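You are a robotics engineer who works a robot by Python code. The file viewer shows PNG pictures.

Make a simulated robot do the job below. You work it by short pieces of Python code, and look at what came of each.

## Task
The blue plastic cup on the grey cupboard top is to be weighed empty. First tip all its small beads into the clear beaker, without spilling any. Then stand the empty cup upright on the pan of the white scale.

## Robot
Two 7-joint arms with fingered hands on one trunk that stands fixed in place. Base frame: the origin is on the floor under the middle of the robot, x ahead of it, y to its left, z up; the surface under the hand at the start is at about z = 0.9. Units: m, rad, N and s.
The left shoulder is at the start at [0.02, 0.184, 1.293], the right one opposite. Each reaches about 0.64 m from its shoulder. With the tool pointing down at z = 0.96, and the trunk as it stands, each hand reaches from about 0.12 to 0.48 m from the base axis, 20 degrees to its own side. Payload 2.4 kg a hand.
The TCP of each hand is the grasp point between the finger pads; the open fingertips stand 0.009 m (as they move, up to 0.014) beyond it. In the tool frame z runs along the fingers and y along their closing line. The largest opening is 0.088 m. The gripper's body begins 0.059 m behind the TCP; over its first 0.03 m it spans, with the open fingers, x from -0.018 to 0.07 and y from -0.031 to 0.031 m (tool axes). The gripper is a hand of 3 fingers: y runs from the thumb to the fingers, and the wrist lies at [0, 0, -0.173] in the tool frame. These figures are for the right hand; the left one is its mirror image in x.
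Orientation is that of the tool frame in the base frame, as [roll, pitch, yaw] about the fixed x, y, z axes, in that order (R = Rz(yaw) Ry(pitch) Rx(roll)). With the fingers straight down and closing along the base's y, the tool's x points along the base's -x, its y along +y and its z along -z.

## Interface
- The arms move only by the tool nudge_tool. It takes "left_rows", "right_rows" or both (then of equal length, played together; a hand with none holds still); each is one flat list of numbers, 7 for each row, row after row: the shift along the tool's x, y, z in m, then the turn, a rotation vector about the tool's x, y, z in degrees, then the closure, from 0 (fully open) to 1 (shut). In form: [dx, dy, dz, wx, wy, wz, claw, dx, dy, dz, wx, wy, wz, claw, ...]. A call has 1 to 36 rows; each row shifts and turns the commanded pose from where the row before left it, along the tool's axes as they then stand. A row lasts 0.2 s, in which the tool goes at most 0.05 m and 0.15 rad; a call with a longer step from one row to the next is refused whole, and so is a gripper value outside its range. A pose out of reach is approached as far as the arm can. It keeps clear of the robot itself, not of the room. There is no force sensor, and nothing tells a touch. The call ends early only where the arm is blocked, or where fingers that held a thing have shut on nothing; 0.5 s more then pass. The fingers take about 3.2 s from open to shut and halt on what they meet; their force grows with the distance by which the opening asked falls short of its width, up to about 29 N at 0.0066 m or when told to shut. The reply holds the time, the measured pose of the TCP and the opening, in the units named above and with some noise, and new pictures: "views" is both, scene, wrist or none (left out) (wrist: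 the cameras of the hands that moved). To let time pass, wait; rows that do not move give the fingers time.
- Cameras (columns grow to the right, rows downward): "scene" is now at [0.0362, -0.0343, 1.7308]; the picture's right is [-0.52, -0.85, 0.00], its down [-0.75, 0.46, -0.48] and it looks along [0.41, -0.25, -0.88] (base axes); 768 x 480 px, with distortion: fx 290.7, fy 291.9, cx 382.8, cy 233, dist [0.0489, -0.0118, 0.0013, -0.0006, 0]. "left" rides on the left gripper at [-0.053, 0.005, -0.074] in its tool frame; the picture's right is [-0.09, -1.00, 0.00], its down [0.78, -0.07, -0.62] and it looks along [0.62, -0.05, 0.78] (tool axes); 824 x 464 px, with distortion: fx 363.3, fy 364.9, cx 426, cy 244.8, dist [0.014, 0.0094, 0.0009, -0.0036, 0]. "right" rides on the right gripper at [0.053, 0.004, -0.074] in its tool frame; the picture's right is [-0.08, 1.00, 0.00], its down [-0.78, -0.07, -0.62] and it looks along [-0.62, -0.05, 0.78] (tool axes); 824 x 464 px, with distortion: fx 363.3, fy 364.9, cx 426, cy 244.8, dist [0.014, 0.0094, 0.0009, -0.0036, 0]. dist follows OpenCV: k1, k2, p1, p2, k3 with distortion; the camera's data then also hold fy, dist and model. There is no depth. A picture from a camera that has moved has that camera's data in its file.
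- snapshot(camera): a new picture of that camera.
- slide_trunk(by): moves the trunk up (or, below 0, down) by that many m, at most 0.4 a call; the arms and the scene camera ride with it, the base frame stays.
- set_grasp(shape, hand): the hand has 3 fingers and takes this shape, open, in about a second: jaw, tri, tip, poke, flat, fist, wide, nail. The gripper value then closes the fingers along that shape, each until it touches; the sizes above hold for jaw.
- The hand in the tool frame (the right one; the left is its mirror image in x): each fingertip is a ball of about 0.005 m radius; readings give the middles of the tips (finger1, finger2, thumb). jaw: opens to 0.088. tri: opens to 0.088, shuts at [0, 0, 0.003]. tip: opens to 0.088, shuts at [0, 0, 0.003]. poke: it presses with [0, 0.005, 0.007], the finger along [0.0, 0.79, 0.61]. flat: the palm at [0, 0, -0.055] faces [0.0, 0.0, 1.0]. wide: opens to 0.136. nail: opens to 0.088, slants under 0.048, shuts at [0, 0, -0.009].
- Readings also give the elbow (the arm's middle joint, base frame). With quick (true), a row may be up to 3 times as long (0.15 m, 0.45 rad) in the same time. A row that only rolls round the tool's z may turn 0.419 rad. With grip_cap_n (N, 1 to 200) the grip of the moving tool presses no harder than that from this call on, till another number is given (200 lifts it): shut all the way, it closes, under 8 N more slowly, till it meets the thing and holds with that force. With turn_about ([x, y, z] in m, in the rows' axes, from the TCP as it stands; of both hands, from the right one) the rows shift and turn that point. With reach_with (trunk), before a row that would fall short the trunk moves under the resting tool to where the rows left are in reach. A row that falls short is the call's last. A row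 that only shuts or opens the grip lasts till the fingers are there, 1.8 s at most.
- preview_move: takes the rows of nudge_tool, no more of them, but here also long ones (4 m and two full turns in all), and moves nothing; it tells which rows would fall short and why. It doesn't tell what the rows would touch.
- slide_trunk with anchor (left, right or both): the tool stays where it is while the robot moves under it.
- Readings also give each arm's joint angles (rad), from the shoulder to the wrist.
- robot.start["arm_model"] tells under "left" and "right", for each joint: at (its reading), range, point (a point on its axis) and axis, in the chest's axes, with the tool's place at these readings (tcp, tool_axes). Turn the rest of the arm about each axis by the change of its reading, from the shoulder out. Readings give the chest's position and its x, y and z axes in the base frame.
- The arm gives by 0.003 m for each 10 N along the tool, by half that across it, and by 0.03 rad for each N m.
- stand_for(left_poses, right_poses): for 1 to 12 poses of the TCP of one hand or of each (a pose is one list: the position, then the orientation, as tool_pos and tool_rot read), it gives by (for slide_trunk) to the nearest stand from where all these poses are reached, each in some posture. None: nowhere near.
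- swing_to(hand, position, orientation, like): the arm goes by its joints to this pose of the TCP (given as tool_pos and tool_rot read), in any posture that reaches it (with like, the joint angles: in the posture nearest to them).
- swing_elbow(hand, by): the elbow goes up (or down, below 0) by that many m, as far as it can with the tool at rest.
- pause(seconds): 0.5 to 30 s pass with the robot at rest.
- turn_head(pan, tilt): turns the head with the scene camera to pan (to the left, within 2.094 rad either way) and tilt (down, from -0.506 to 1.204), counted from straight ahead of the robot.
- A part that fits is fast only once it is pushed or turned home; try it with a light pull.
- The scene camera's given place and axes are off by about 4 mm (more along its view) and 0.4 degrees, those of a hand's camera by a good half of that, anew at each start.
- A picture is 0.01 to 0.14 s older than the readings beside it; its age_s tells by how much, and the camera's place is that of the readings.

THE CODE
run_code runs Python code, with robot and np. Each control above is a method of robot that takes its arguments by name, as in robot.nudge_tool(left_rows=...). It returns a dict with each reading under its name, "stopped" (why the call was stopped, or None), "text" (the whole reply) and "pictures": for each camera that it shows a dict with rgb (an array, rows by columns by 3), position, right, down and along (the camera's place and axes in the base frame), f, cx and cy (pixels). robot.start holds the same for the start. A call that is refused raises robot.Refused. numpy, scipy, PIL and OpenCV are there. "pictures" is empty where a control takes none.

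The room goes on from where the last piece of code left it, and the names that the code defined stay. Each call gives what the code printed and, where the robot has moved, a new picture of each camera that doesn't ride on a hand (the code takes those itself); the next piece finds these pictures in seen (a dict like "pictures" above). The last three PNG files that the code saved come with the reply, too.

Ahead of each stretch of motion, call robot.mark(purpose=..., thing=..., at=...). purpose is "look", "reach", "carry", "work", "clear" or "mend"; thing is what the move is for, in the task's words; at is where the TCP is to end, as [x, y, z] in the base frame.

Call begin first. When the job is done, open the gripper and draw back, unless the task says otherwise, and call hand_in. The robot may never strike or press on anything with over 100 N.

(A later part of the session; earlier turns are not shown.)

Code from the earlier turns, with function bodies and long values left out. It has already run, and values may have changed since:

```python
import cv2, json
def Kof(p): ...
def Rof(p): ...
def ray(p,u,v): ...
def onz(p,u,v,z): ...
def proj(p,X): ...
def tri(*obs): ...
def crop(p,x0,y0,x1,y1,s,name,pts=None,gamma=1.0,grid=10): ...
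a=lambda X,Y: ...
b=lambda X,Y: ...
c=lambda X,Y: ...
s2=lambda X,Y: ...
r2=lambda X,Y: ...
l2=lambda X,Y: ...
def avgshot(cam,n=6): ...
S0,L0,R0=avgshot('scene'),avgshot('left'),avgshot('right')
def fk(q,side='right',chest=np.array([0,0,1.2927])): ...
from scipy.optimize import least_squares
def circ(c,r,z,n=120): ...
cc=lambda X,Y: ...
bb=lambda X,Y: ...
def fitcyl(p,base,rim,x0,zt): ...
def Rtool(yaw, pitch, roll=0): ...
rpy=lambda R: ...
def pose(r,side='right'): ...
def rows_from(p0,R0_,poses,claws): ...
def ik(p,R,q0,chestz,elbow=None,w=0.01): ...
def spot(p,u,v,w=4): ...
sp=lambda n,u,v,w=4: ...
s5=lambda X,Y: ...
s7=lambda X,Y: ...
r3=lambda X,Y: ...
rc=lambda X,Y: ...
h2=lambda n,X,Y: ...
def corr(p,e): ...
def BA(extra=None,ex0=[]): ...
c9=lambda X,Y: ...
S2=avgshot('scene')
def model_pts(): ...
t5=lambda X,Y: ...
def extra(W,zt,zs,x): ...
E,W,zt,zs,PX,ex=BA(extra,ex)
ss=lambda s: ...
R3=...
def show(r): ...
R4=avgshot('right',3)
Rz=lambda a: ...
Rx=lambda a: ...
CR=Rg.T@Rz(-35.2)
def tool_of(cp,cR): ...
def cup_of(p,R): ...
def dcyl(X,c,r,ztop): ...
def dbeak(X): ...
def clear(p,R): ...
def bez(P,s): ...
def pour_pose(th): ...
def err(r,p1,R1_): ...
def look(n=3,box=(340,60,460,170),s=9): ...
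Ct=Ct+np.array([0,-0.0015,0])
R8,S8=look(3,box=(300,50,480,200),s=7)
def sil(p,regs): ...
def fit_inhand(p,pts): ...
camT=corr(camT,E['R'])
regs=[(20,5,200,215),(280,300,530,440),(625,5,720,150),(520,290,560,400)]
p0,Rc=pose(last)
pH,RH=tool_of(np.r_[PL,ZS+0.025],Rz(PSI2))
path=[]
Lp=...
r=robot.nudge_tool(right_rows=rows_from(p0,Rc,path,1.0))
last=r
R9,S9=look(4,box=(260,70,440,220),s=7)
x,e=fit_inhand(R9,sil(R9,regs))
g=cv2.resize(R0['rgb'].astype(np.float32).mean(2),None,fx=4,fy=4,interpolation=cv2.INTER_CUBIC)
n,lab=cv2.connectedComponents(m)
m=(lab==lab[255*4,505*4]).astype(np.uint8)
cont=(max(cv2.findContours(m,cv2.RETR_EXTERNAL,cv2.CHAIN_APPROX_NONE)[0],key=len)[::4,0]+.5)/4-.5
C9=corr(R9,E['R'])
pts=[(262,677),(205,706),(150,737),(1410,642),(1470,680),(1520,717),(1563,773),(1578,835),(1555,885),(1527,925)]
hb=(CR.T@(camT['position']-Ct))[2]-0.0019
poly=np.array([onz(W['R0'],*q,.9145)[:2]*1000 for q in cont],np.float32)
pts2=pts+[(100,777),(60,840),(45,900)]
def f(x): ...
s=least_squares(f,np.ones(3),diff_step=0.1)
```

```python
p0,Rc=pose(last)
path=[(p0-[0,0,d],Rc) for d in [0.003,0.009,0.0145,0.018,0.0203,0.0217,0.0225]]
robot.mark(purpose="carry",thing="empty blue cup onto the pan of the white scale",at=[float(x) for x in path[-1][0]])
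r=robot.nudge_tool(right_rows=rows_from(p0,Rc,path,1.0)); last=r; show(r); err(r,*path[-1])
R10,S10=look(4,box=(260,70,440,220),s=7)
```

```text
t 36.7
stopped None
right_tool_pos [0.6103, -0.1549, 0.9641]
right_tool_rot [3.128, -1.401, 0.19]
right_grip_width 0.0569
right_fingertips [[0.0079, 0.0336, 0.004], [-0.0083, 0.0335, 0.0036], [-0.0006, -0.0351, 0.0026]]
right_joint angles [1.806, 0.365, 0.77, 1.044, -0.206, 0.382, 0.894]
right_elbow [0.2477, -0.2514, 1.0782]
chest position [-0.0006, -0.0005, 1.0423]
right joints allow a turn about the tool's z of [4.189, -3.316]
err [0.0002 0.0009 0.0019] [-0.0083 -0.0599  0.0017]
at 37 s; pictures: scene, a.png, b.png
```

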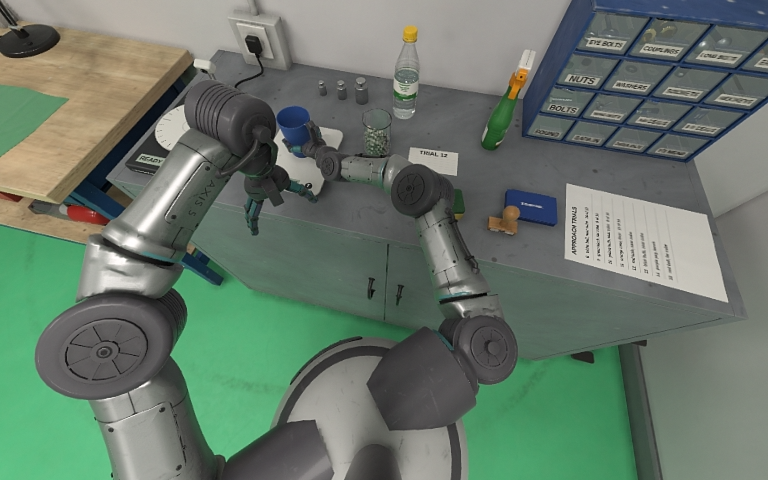

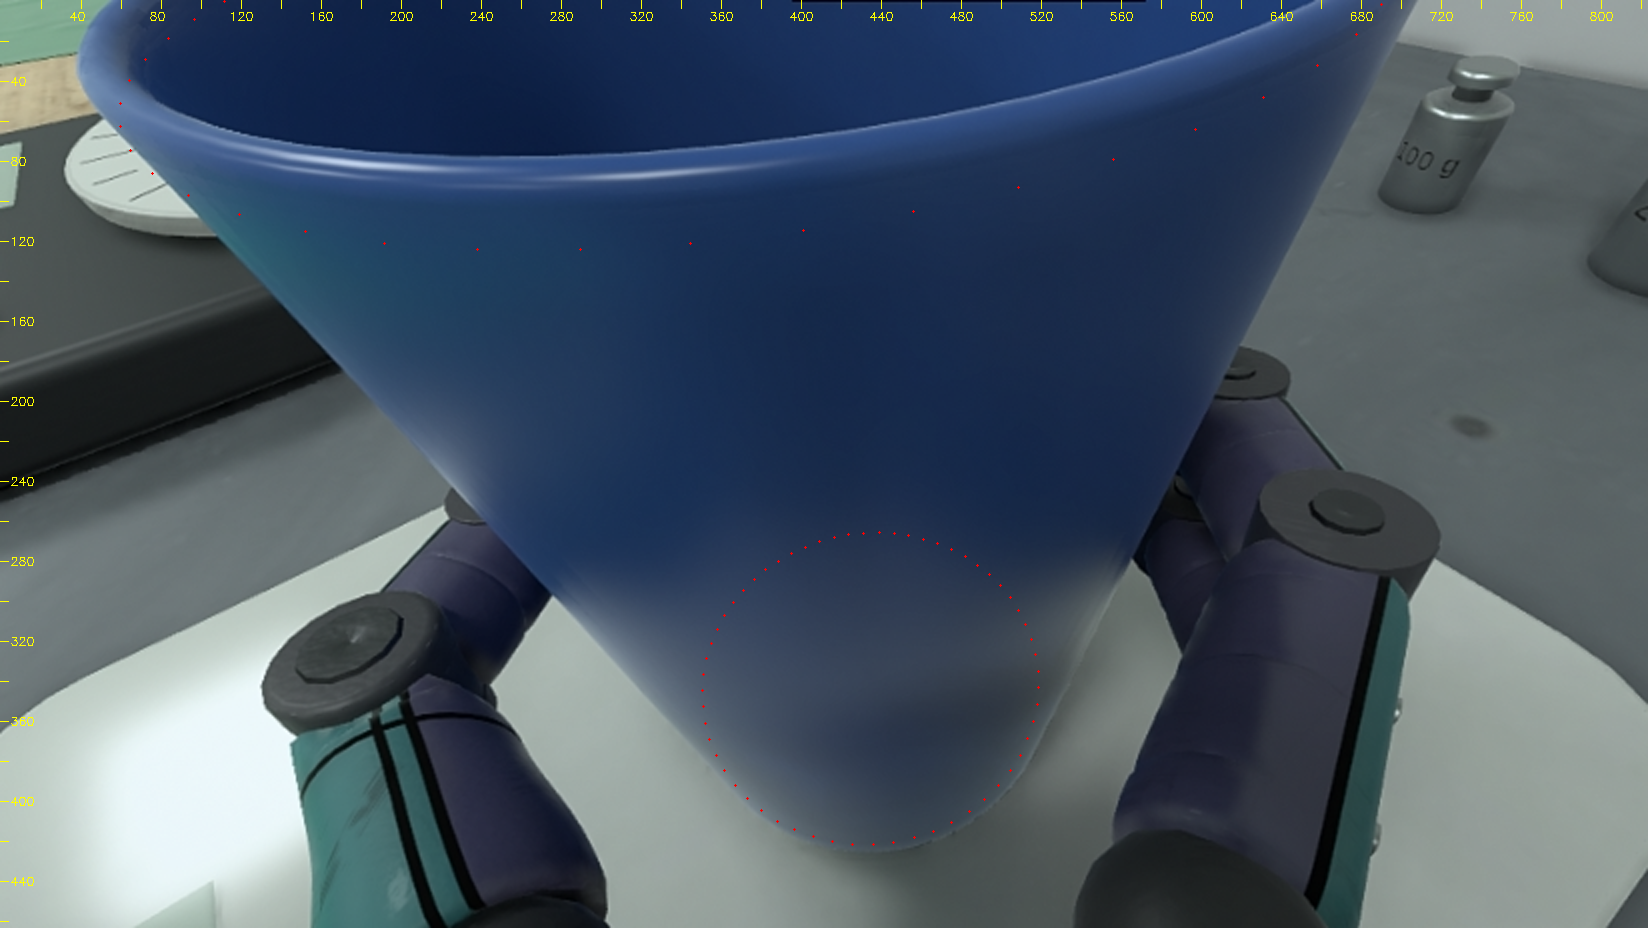

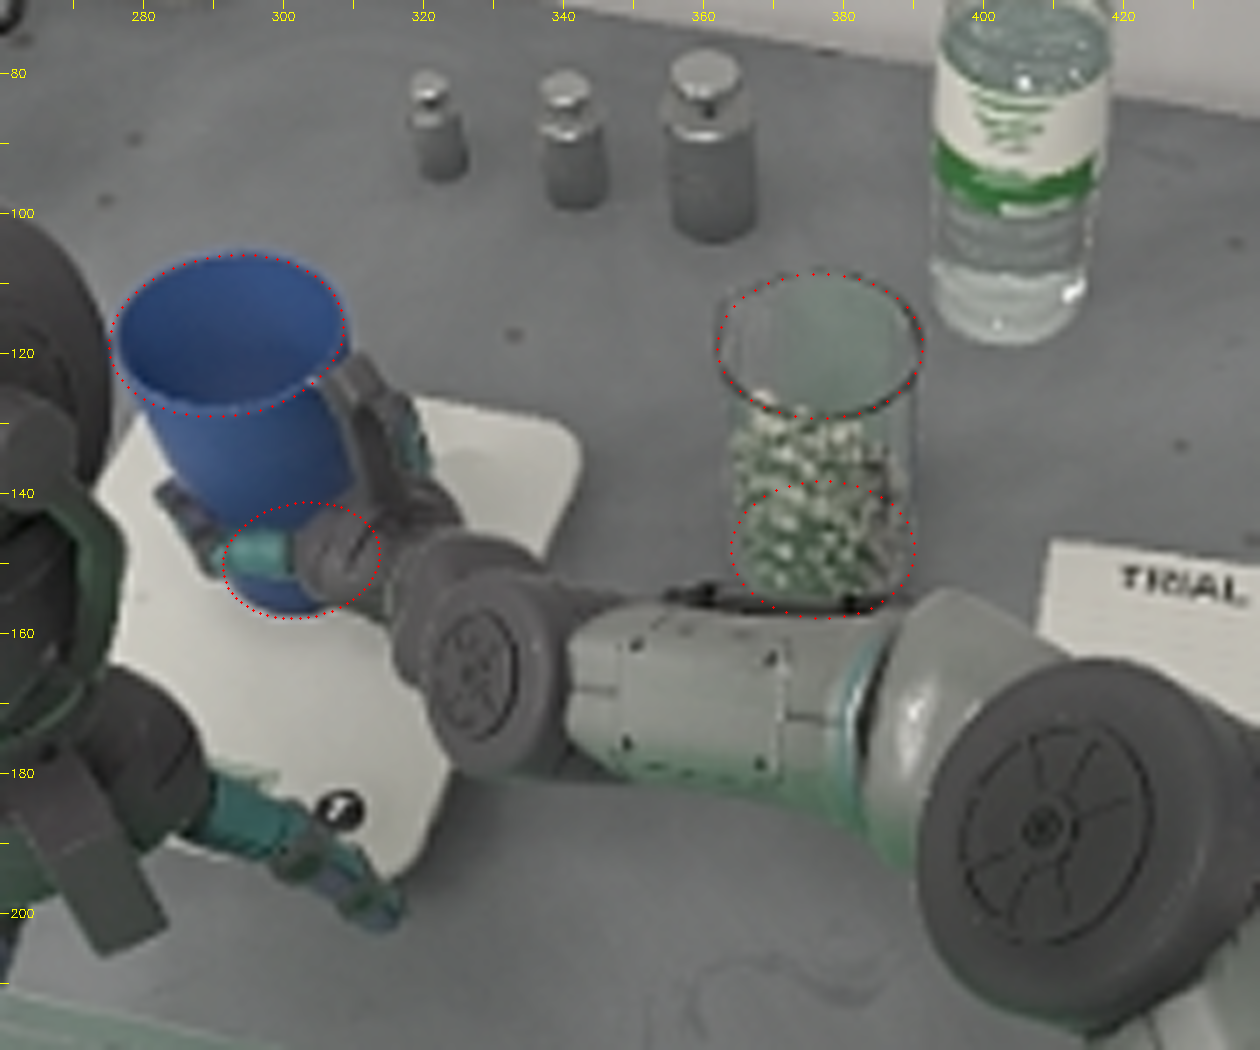

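```python
p0,Rc=pose(last); h=np.r_[np.cos(np.radians(10)),np.sin(np.radians(10)),0]; CP=cup_of(p0,Rc)[0]
pE=p0-0.052*h+[0,0,0.19]; N=14; path=[]
for i in range(1,N+1):
    t=i/N; path.append((bez([p0,p0-0.06*h+[0,0,.008],p0-0.058*h+[0,0,.08],pE],ss(t)),Rtool(10,10+18*ss((t-.35)/.65))))
q=np.array(last['right_joint angles'])
for p,R in path:
    q,e=ik(p,R,q,1.042); P=fk(q,'right',np.array([0,0,1.042]))[2]
    arm=[(P[3],.062)]+[(P[4]*(1-a_)+P[5]*a_,.045) for a_ in np.linspace(0,1,6)]
    d=min(np.min(np.linalg.norm(Lp[:,:3]-c_,axis=1)-Lp[:,3]-r_) for c_,r_ in arm)
    print(p,round((p-CP)@h,3),clear(p,R)[1].round(3),round(d,3),q[3].round(2))
rows=rows_from(p0,Rc,path,0.0)
pv=robot.preview_move(right_rows=rows); print(pv['text'])
if pv['text'].startswith('every row'):
    robot.mark(purpose="clear",thing="empty blue cup on the white scale",at=[float(x) for x in pE])
    r=robot.nudge_tool(right_rows=[0,0,0,0,0,0,0.0]); last=r; print(r['right_grip_width'])
    if r['right_grip_width']>0.082:
        r=robot.nudge_tool(right_rows=rows); last=r; show(r)
    R11=avgshot('right',5); S11=avgshot('scene',5)
    crop(R11,0,0,824,464,2,'a.png',grid=20,gamma=0.7); crop(S11,230,20,560,250,5,'b.png',grid=20)
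```

```text
[ 0.6078 -0.1553  0.9645] 0.0 0.081 0.095 1.07
[ 0.601  -0.1565  0.966 ] -0.007 0.078 0.095 1.14
[ 0.5918 -0.1582  0.9696] -0.016 0.074 0.095 1.23
[ 0.5819 -0.1599  0.9762] -0.026 0.071 0.092 1.32
[ 0.5728 -0.1615  0.9868] -0.035 0.069 0.088 1.4
[ 0.5654 -0.1628  1.0017] -0.043 0.067 0.081 1.46
[ 0.5603 -0.1637  1.0208] -0.048 0.07 0.074 1.48
[ 0.5574 -0.1642  1.0435] -0.051 0.08 0.071 1.48
[ 0.5563 -0.1644  1.0682] -0.052 0.095 0.071 1.43
[ 0.5565 -0.1644  1.0934] -0.052 0.113 0.075 1.34
[ 0.5573 -0.1643  1.1168] -0.051 0.131 0.073 1.22
[ 0.5582 -0.1641  1.1362] -0.05 0.147 0.062 1.09
[ 0.5588 -0.164   1.1493] -0.049 0.158 0.057 0.98
[ 0.5591 -0.1639  1.1541] -0.049 0.162 0.055 0.94
every row is in reach
right fingertips at the last pose, as now bent (base frame): [[0.572, -0.196, 1.157], [0.564, -0.196, 1.143], [0.555, -0.129, 1.151]]
0.0872
t 41.6
stopped None
right_tool_pos [0.56, -0.1634, 1.151]
right_tool_rot [3.136, -1.084, 0.179]
right_grip_width 0.0874
right_fingertips [[0.0082, 0.049, 0.0033], [-0.0086, 0.0494, 0.003], [0.0009, -0.0492, 0.0035]]
right_joint angles [2.482, -0.045, -0.12, 0.956, 0.571, -0.508, 1.04]
right_elbow [0.1905, -0.1775, 1.2155]
chest position [-0.0004, -0.0005, 1.0422]
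right joints allow a turn about the tool's z of [2.094, -4.887]
at 42 s; pictures: scene, a.png, b.png
```

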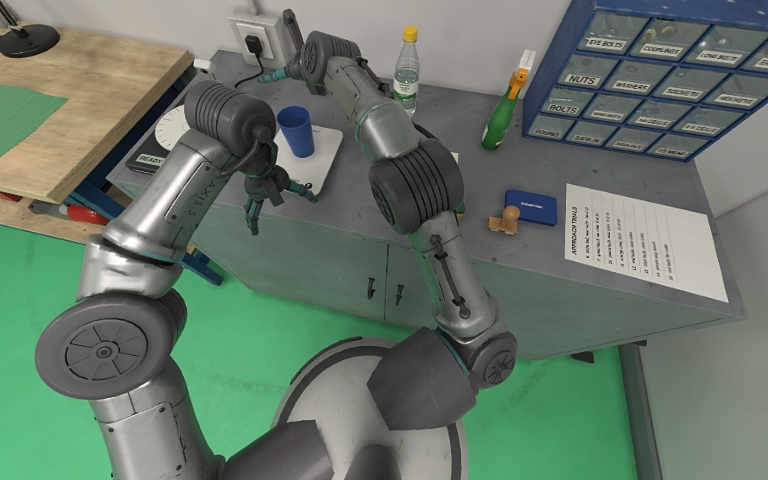

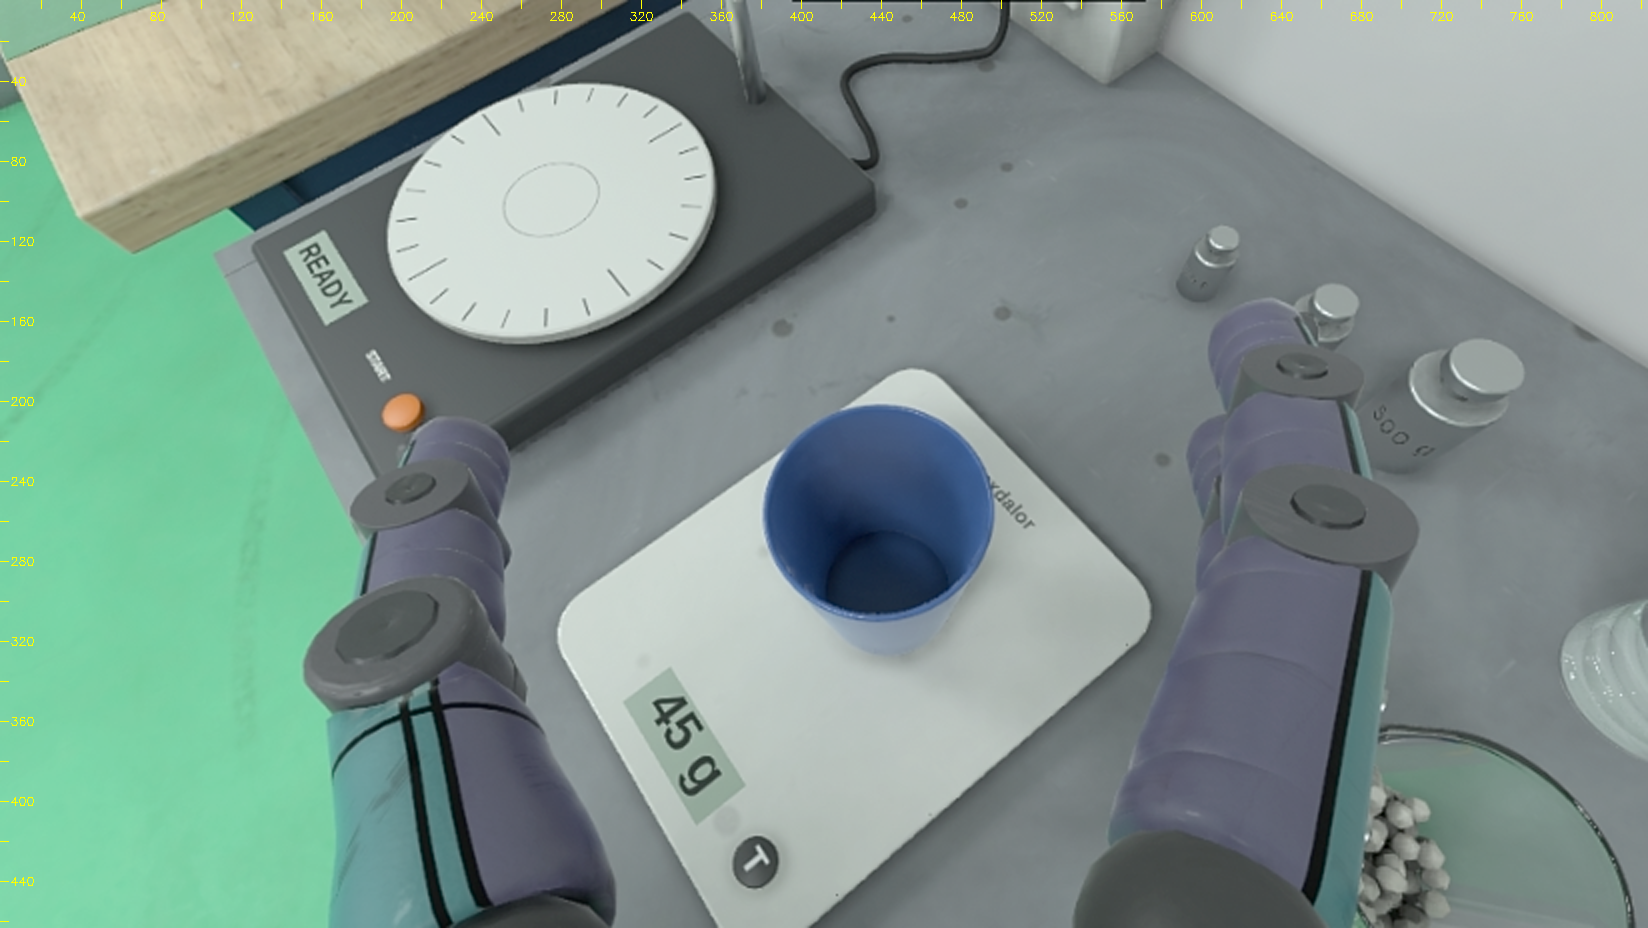

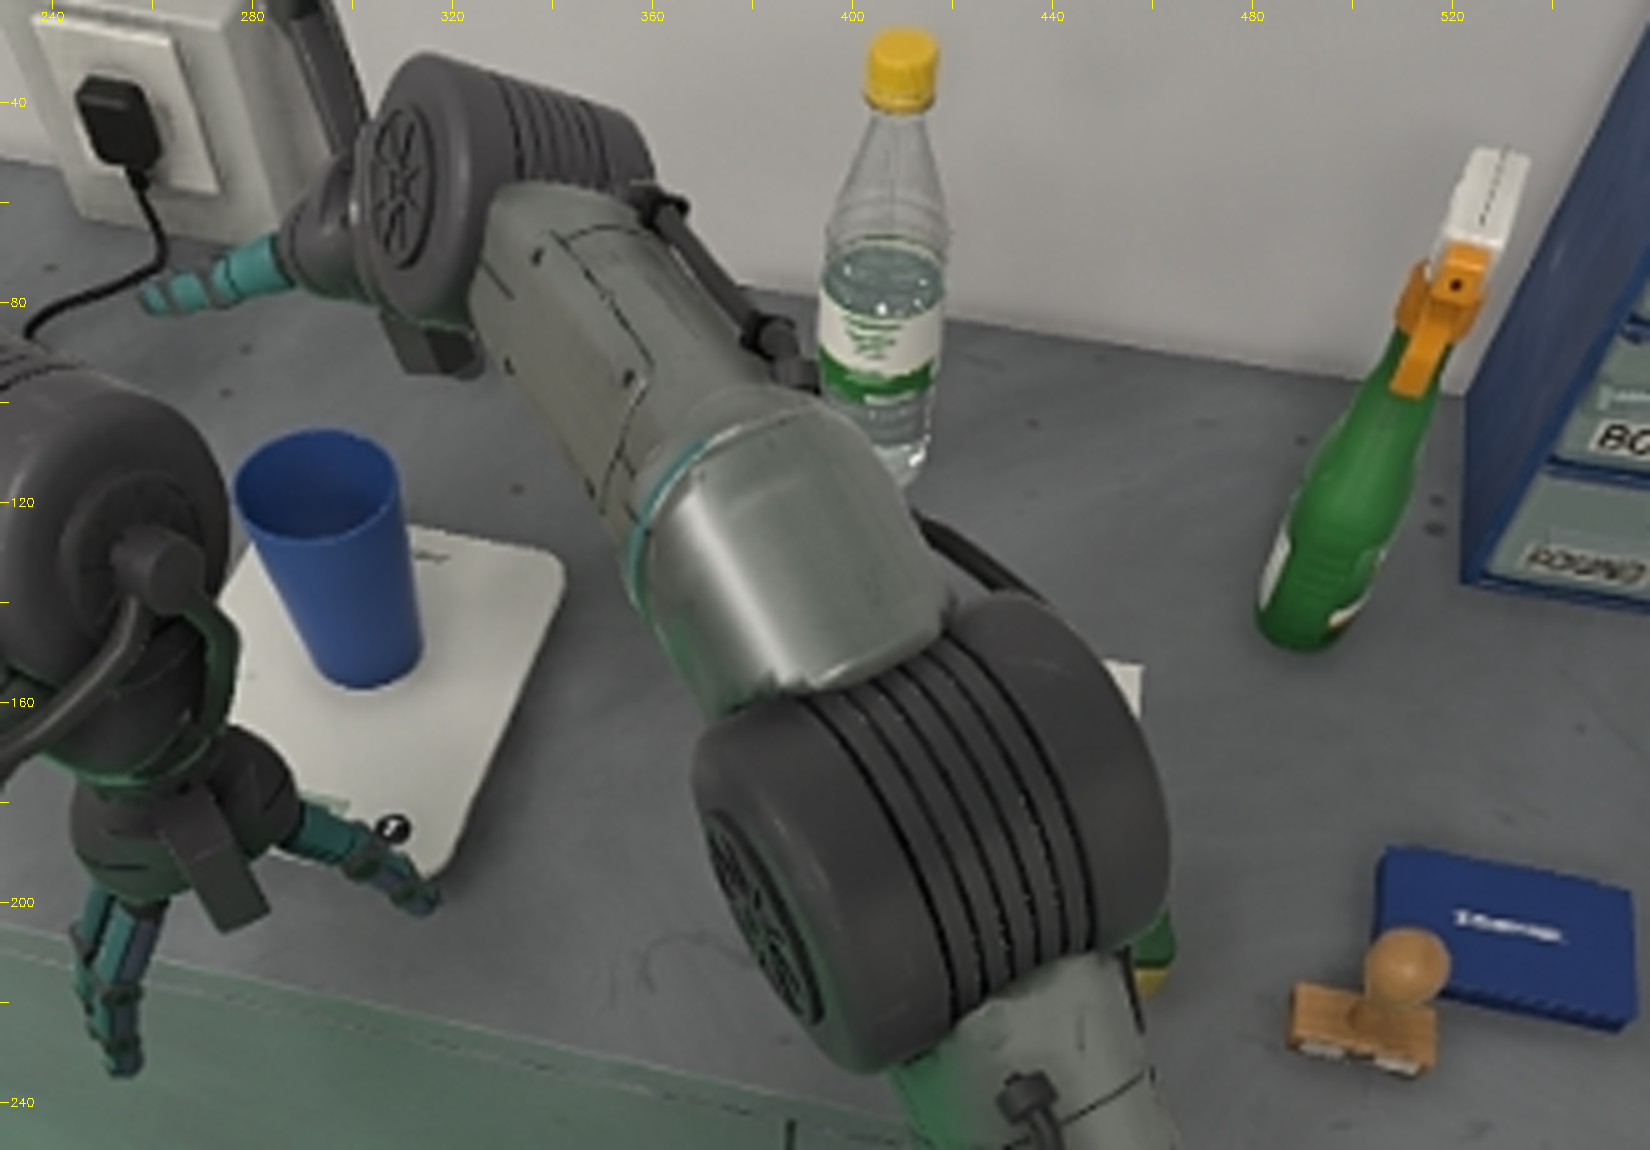

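```python
ref=S2['rgb'].astype(np.float32)
D=np.array([cv2.GaussianBlur(np.abs(p['rgb'].astype(np.float32)-ref).max(2),(0,0),0.8) for p in [S8,S9,S10,S11]]).min(0)
crop({'rgb':np.repeat(np.clip(D*6,0,255).astype(np.uint8)[...,None],3,2)},100,0,760,400,2,'a.png',grid=20)
crop(S10,300,70,540,250,6,'b.png',grid=20)
crop(R11,370,190,510,335,7,'c.png',grid=0,gamma=0.5)
```

```text
at 42 s; pictures: a.png, b.png, c.png
```

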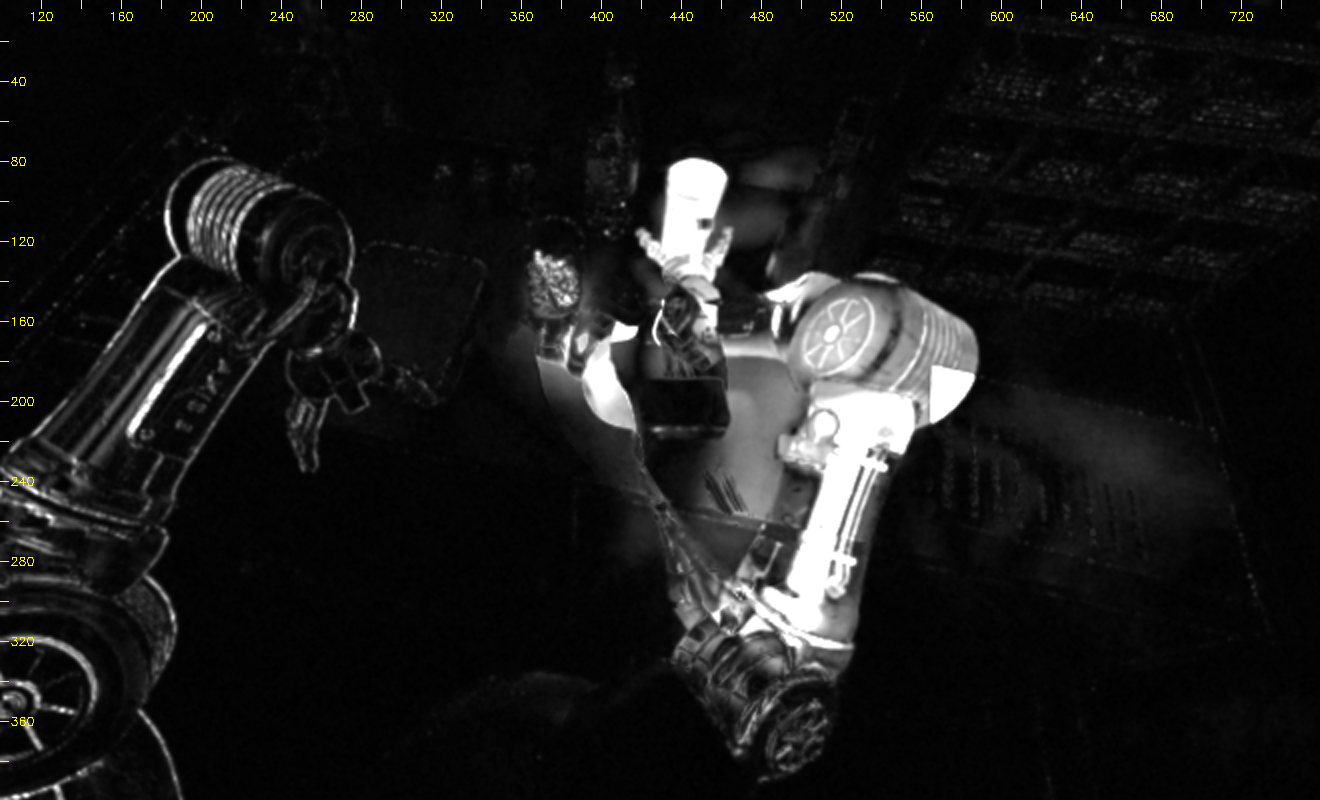

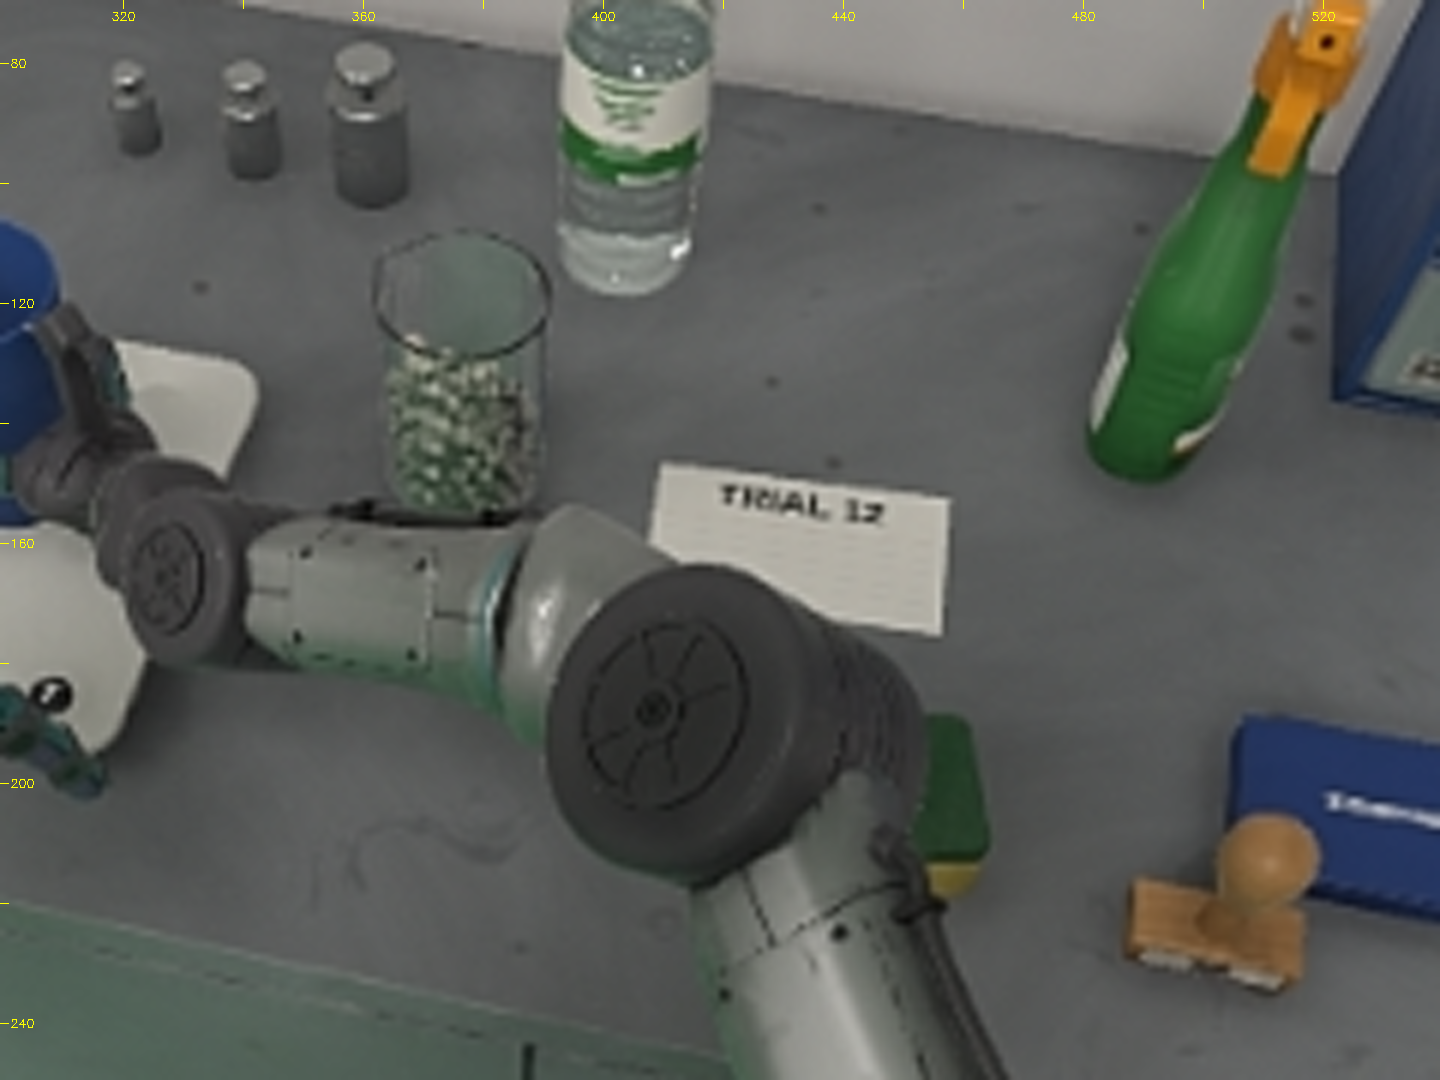

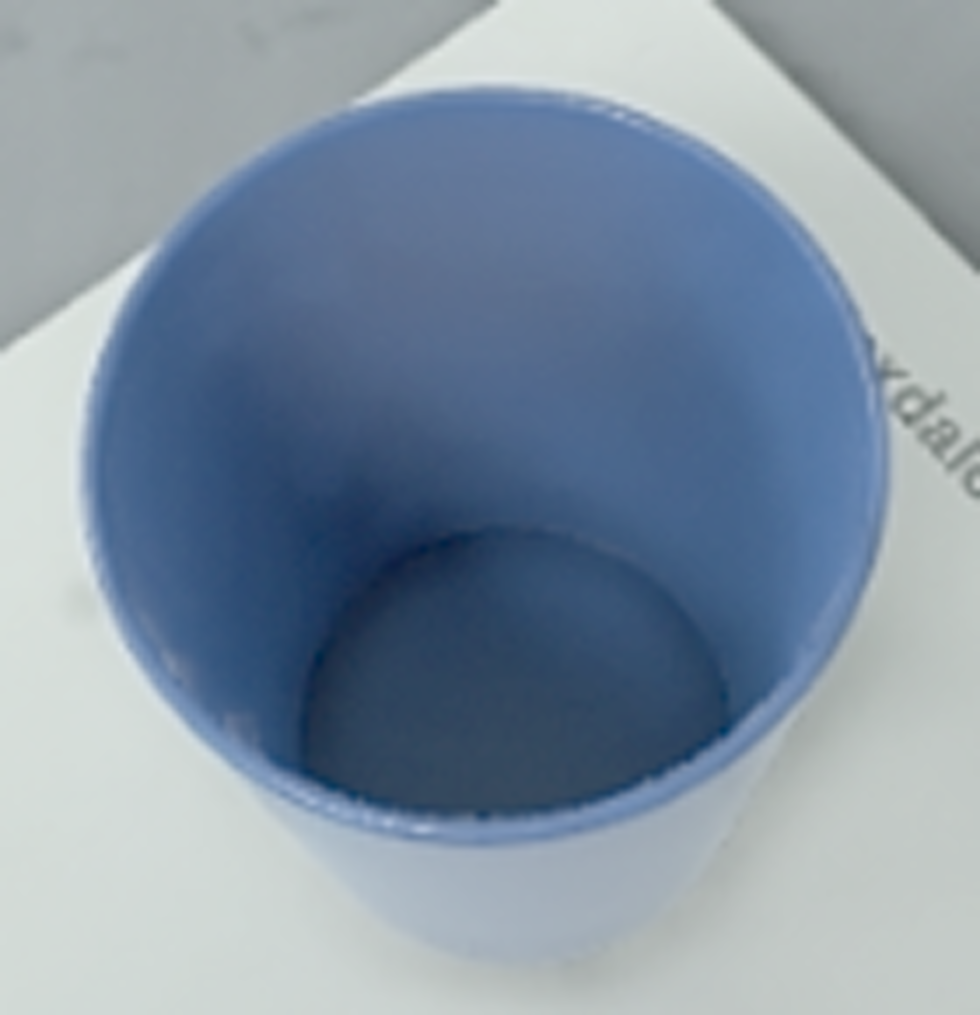

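Request:
hand_in()

```text
Handed in.
```

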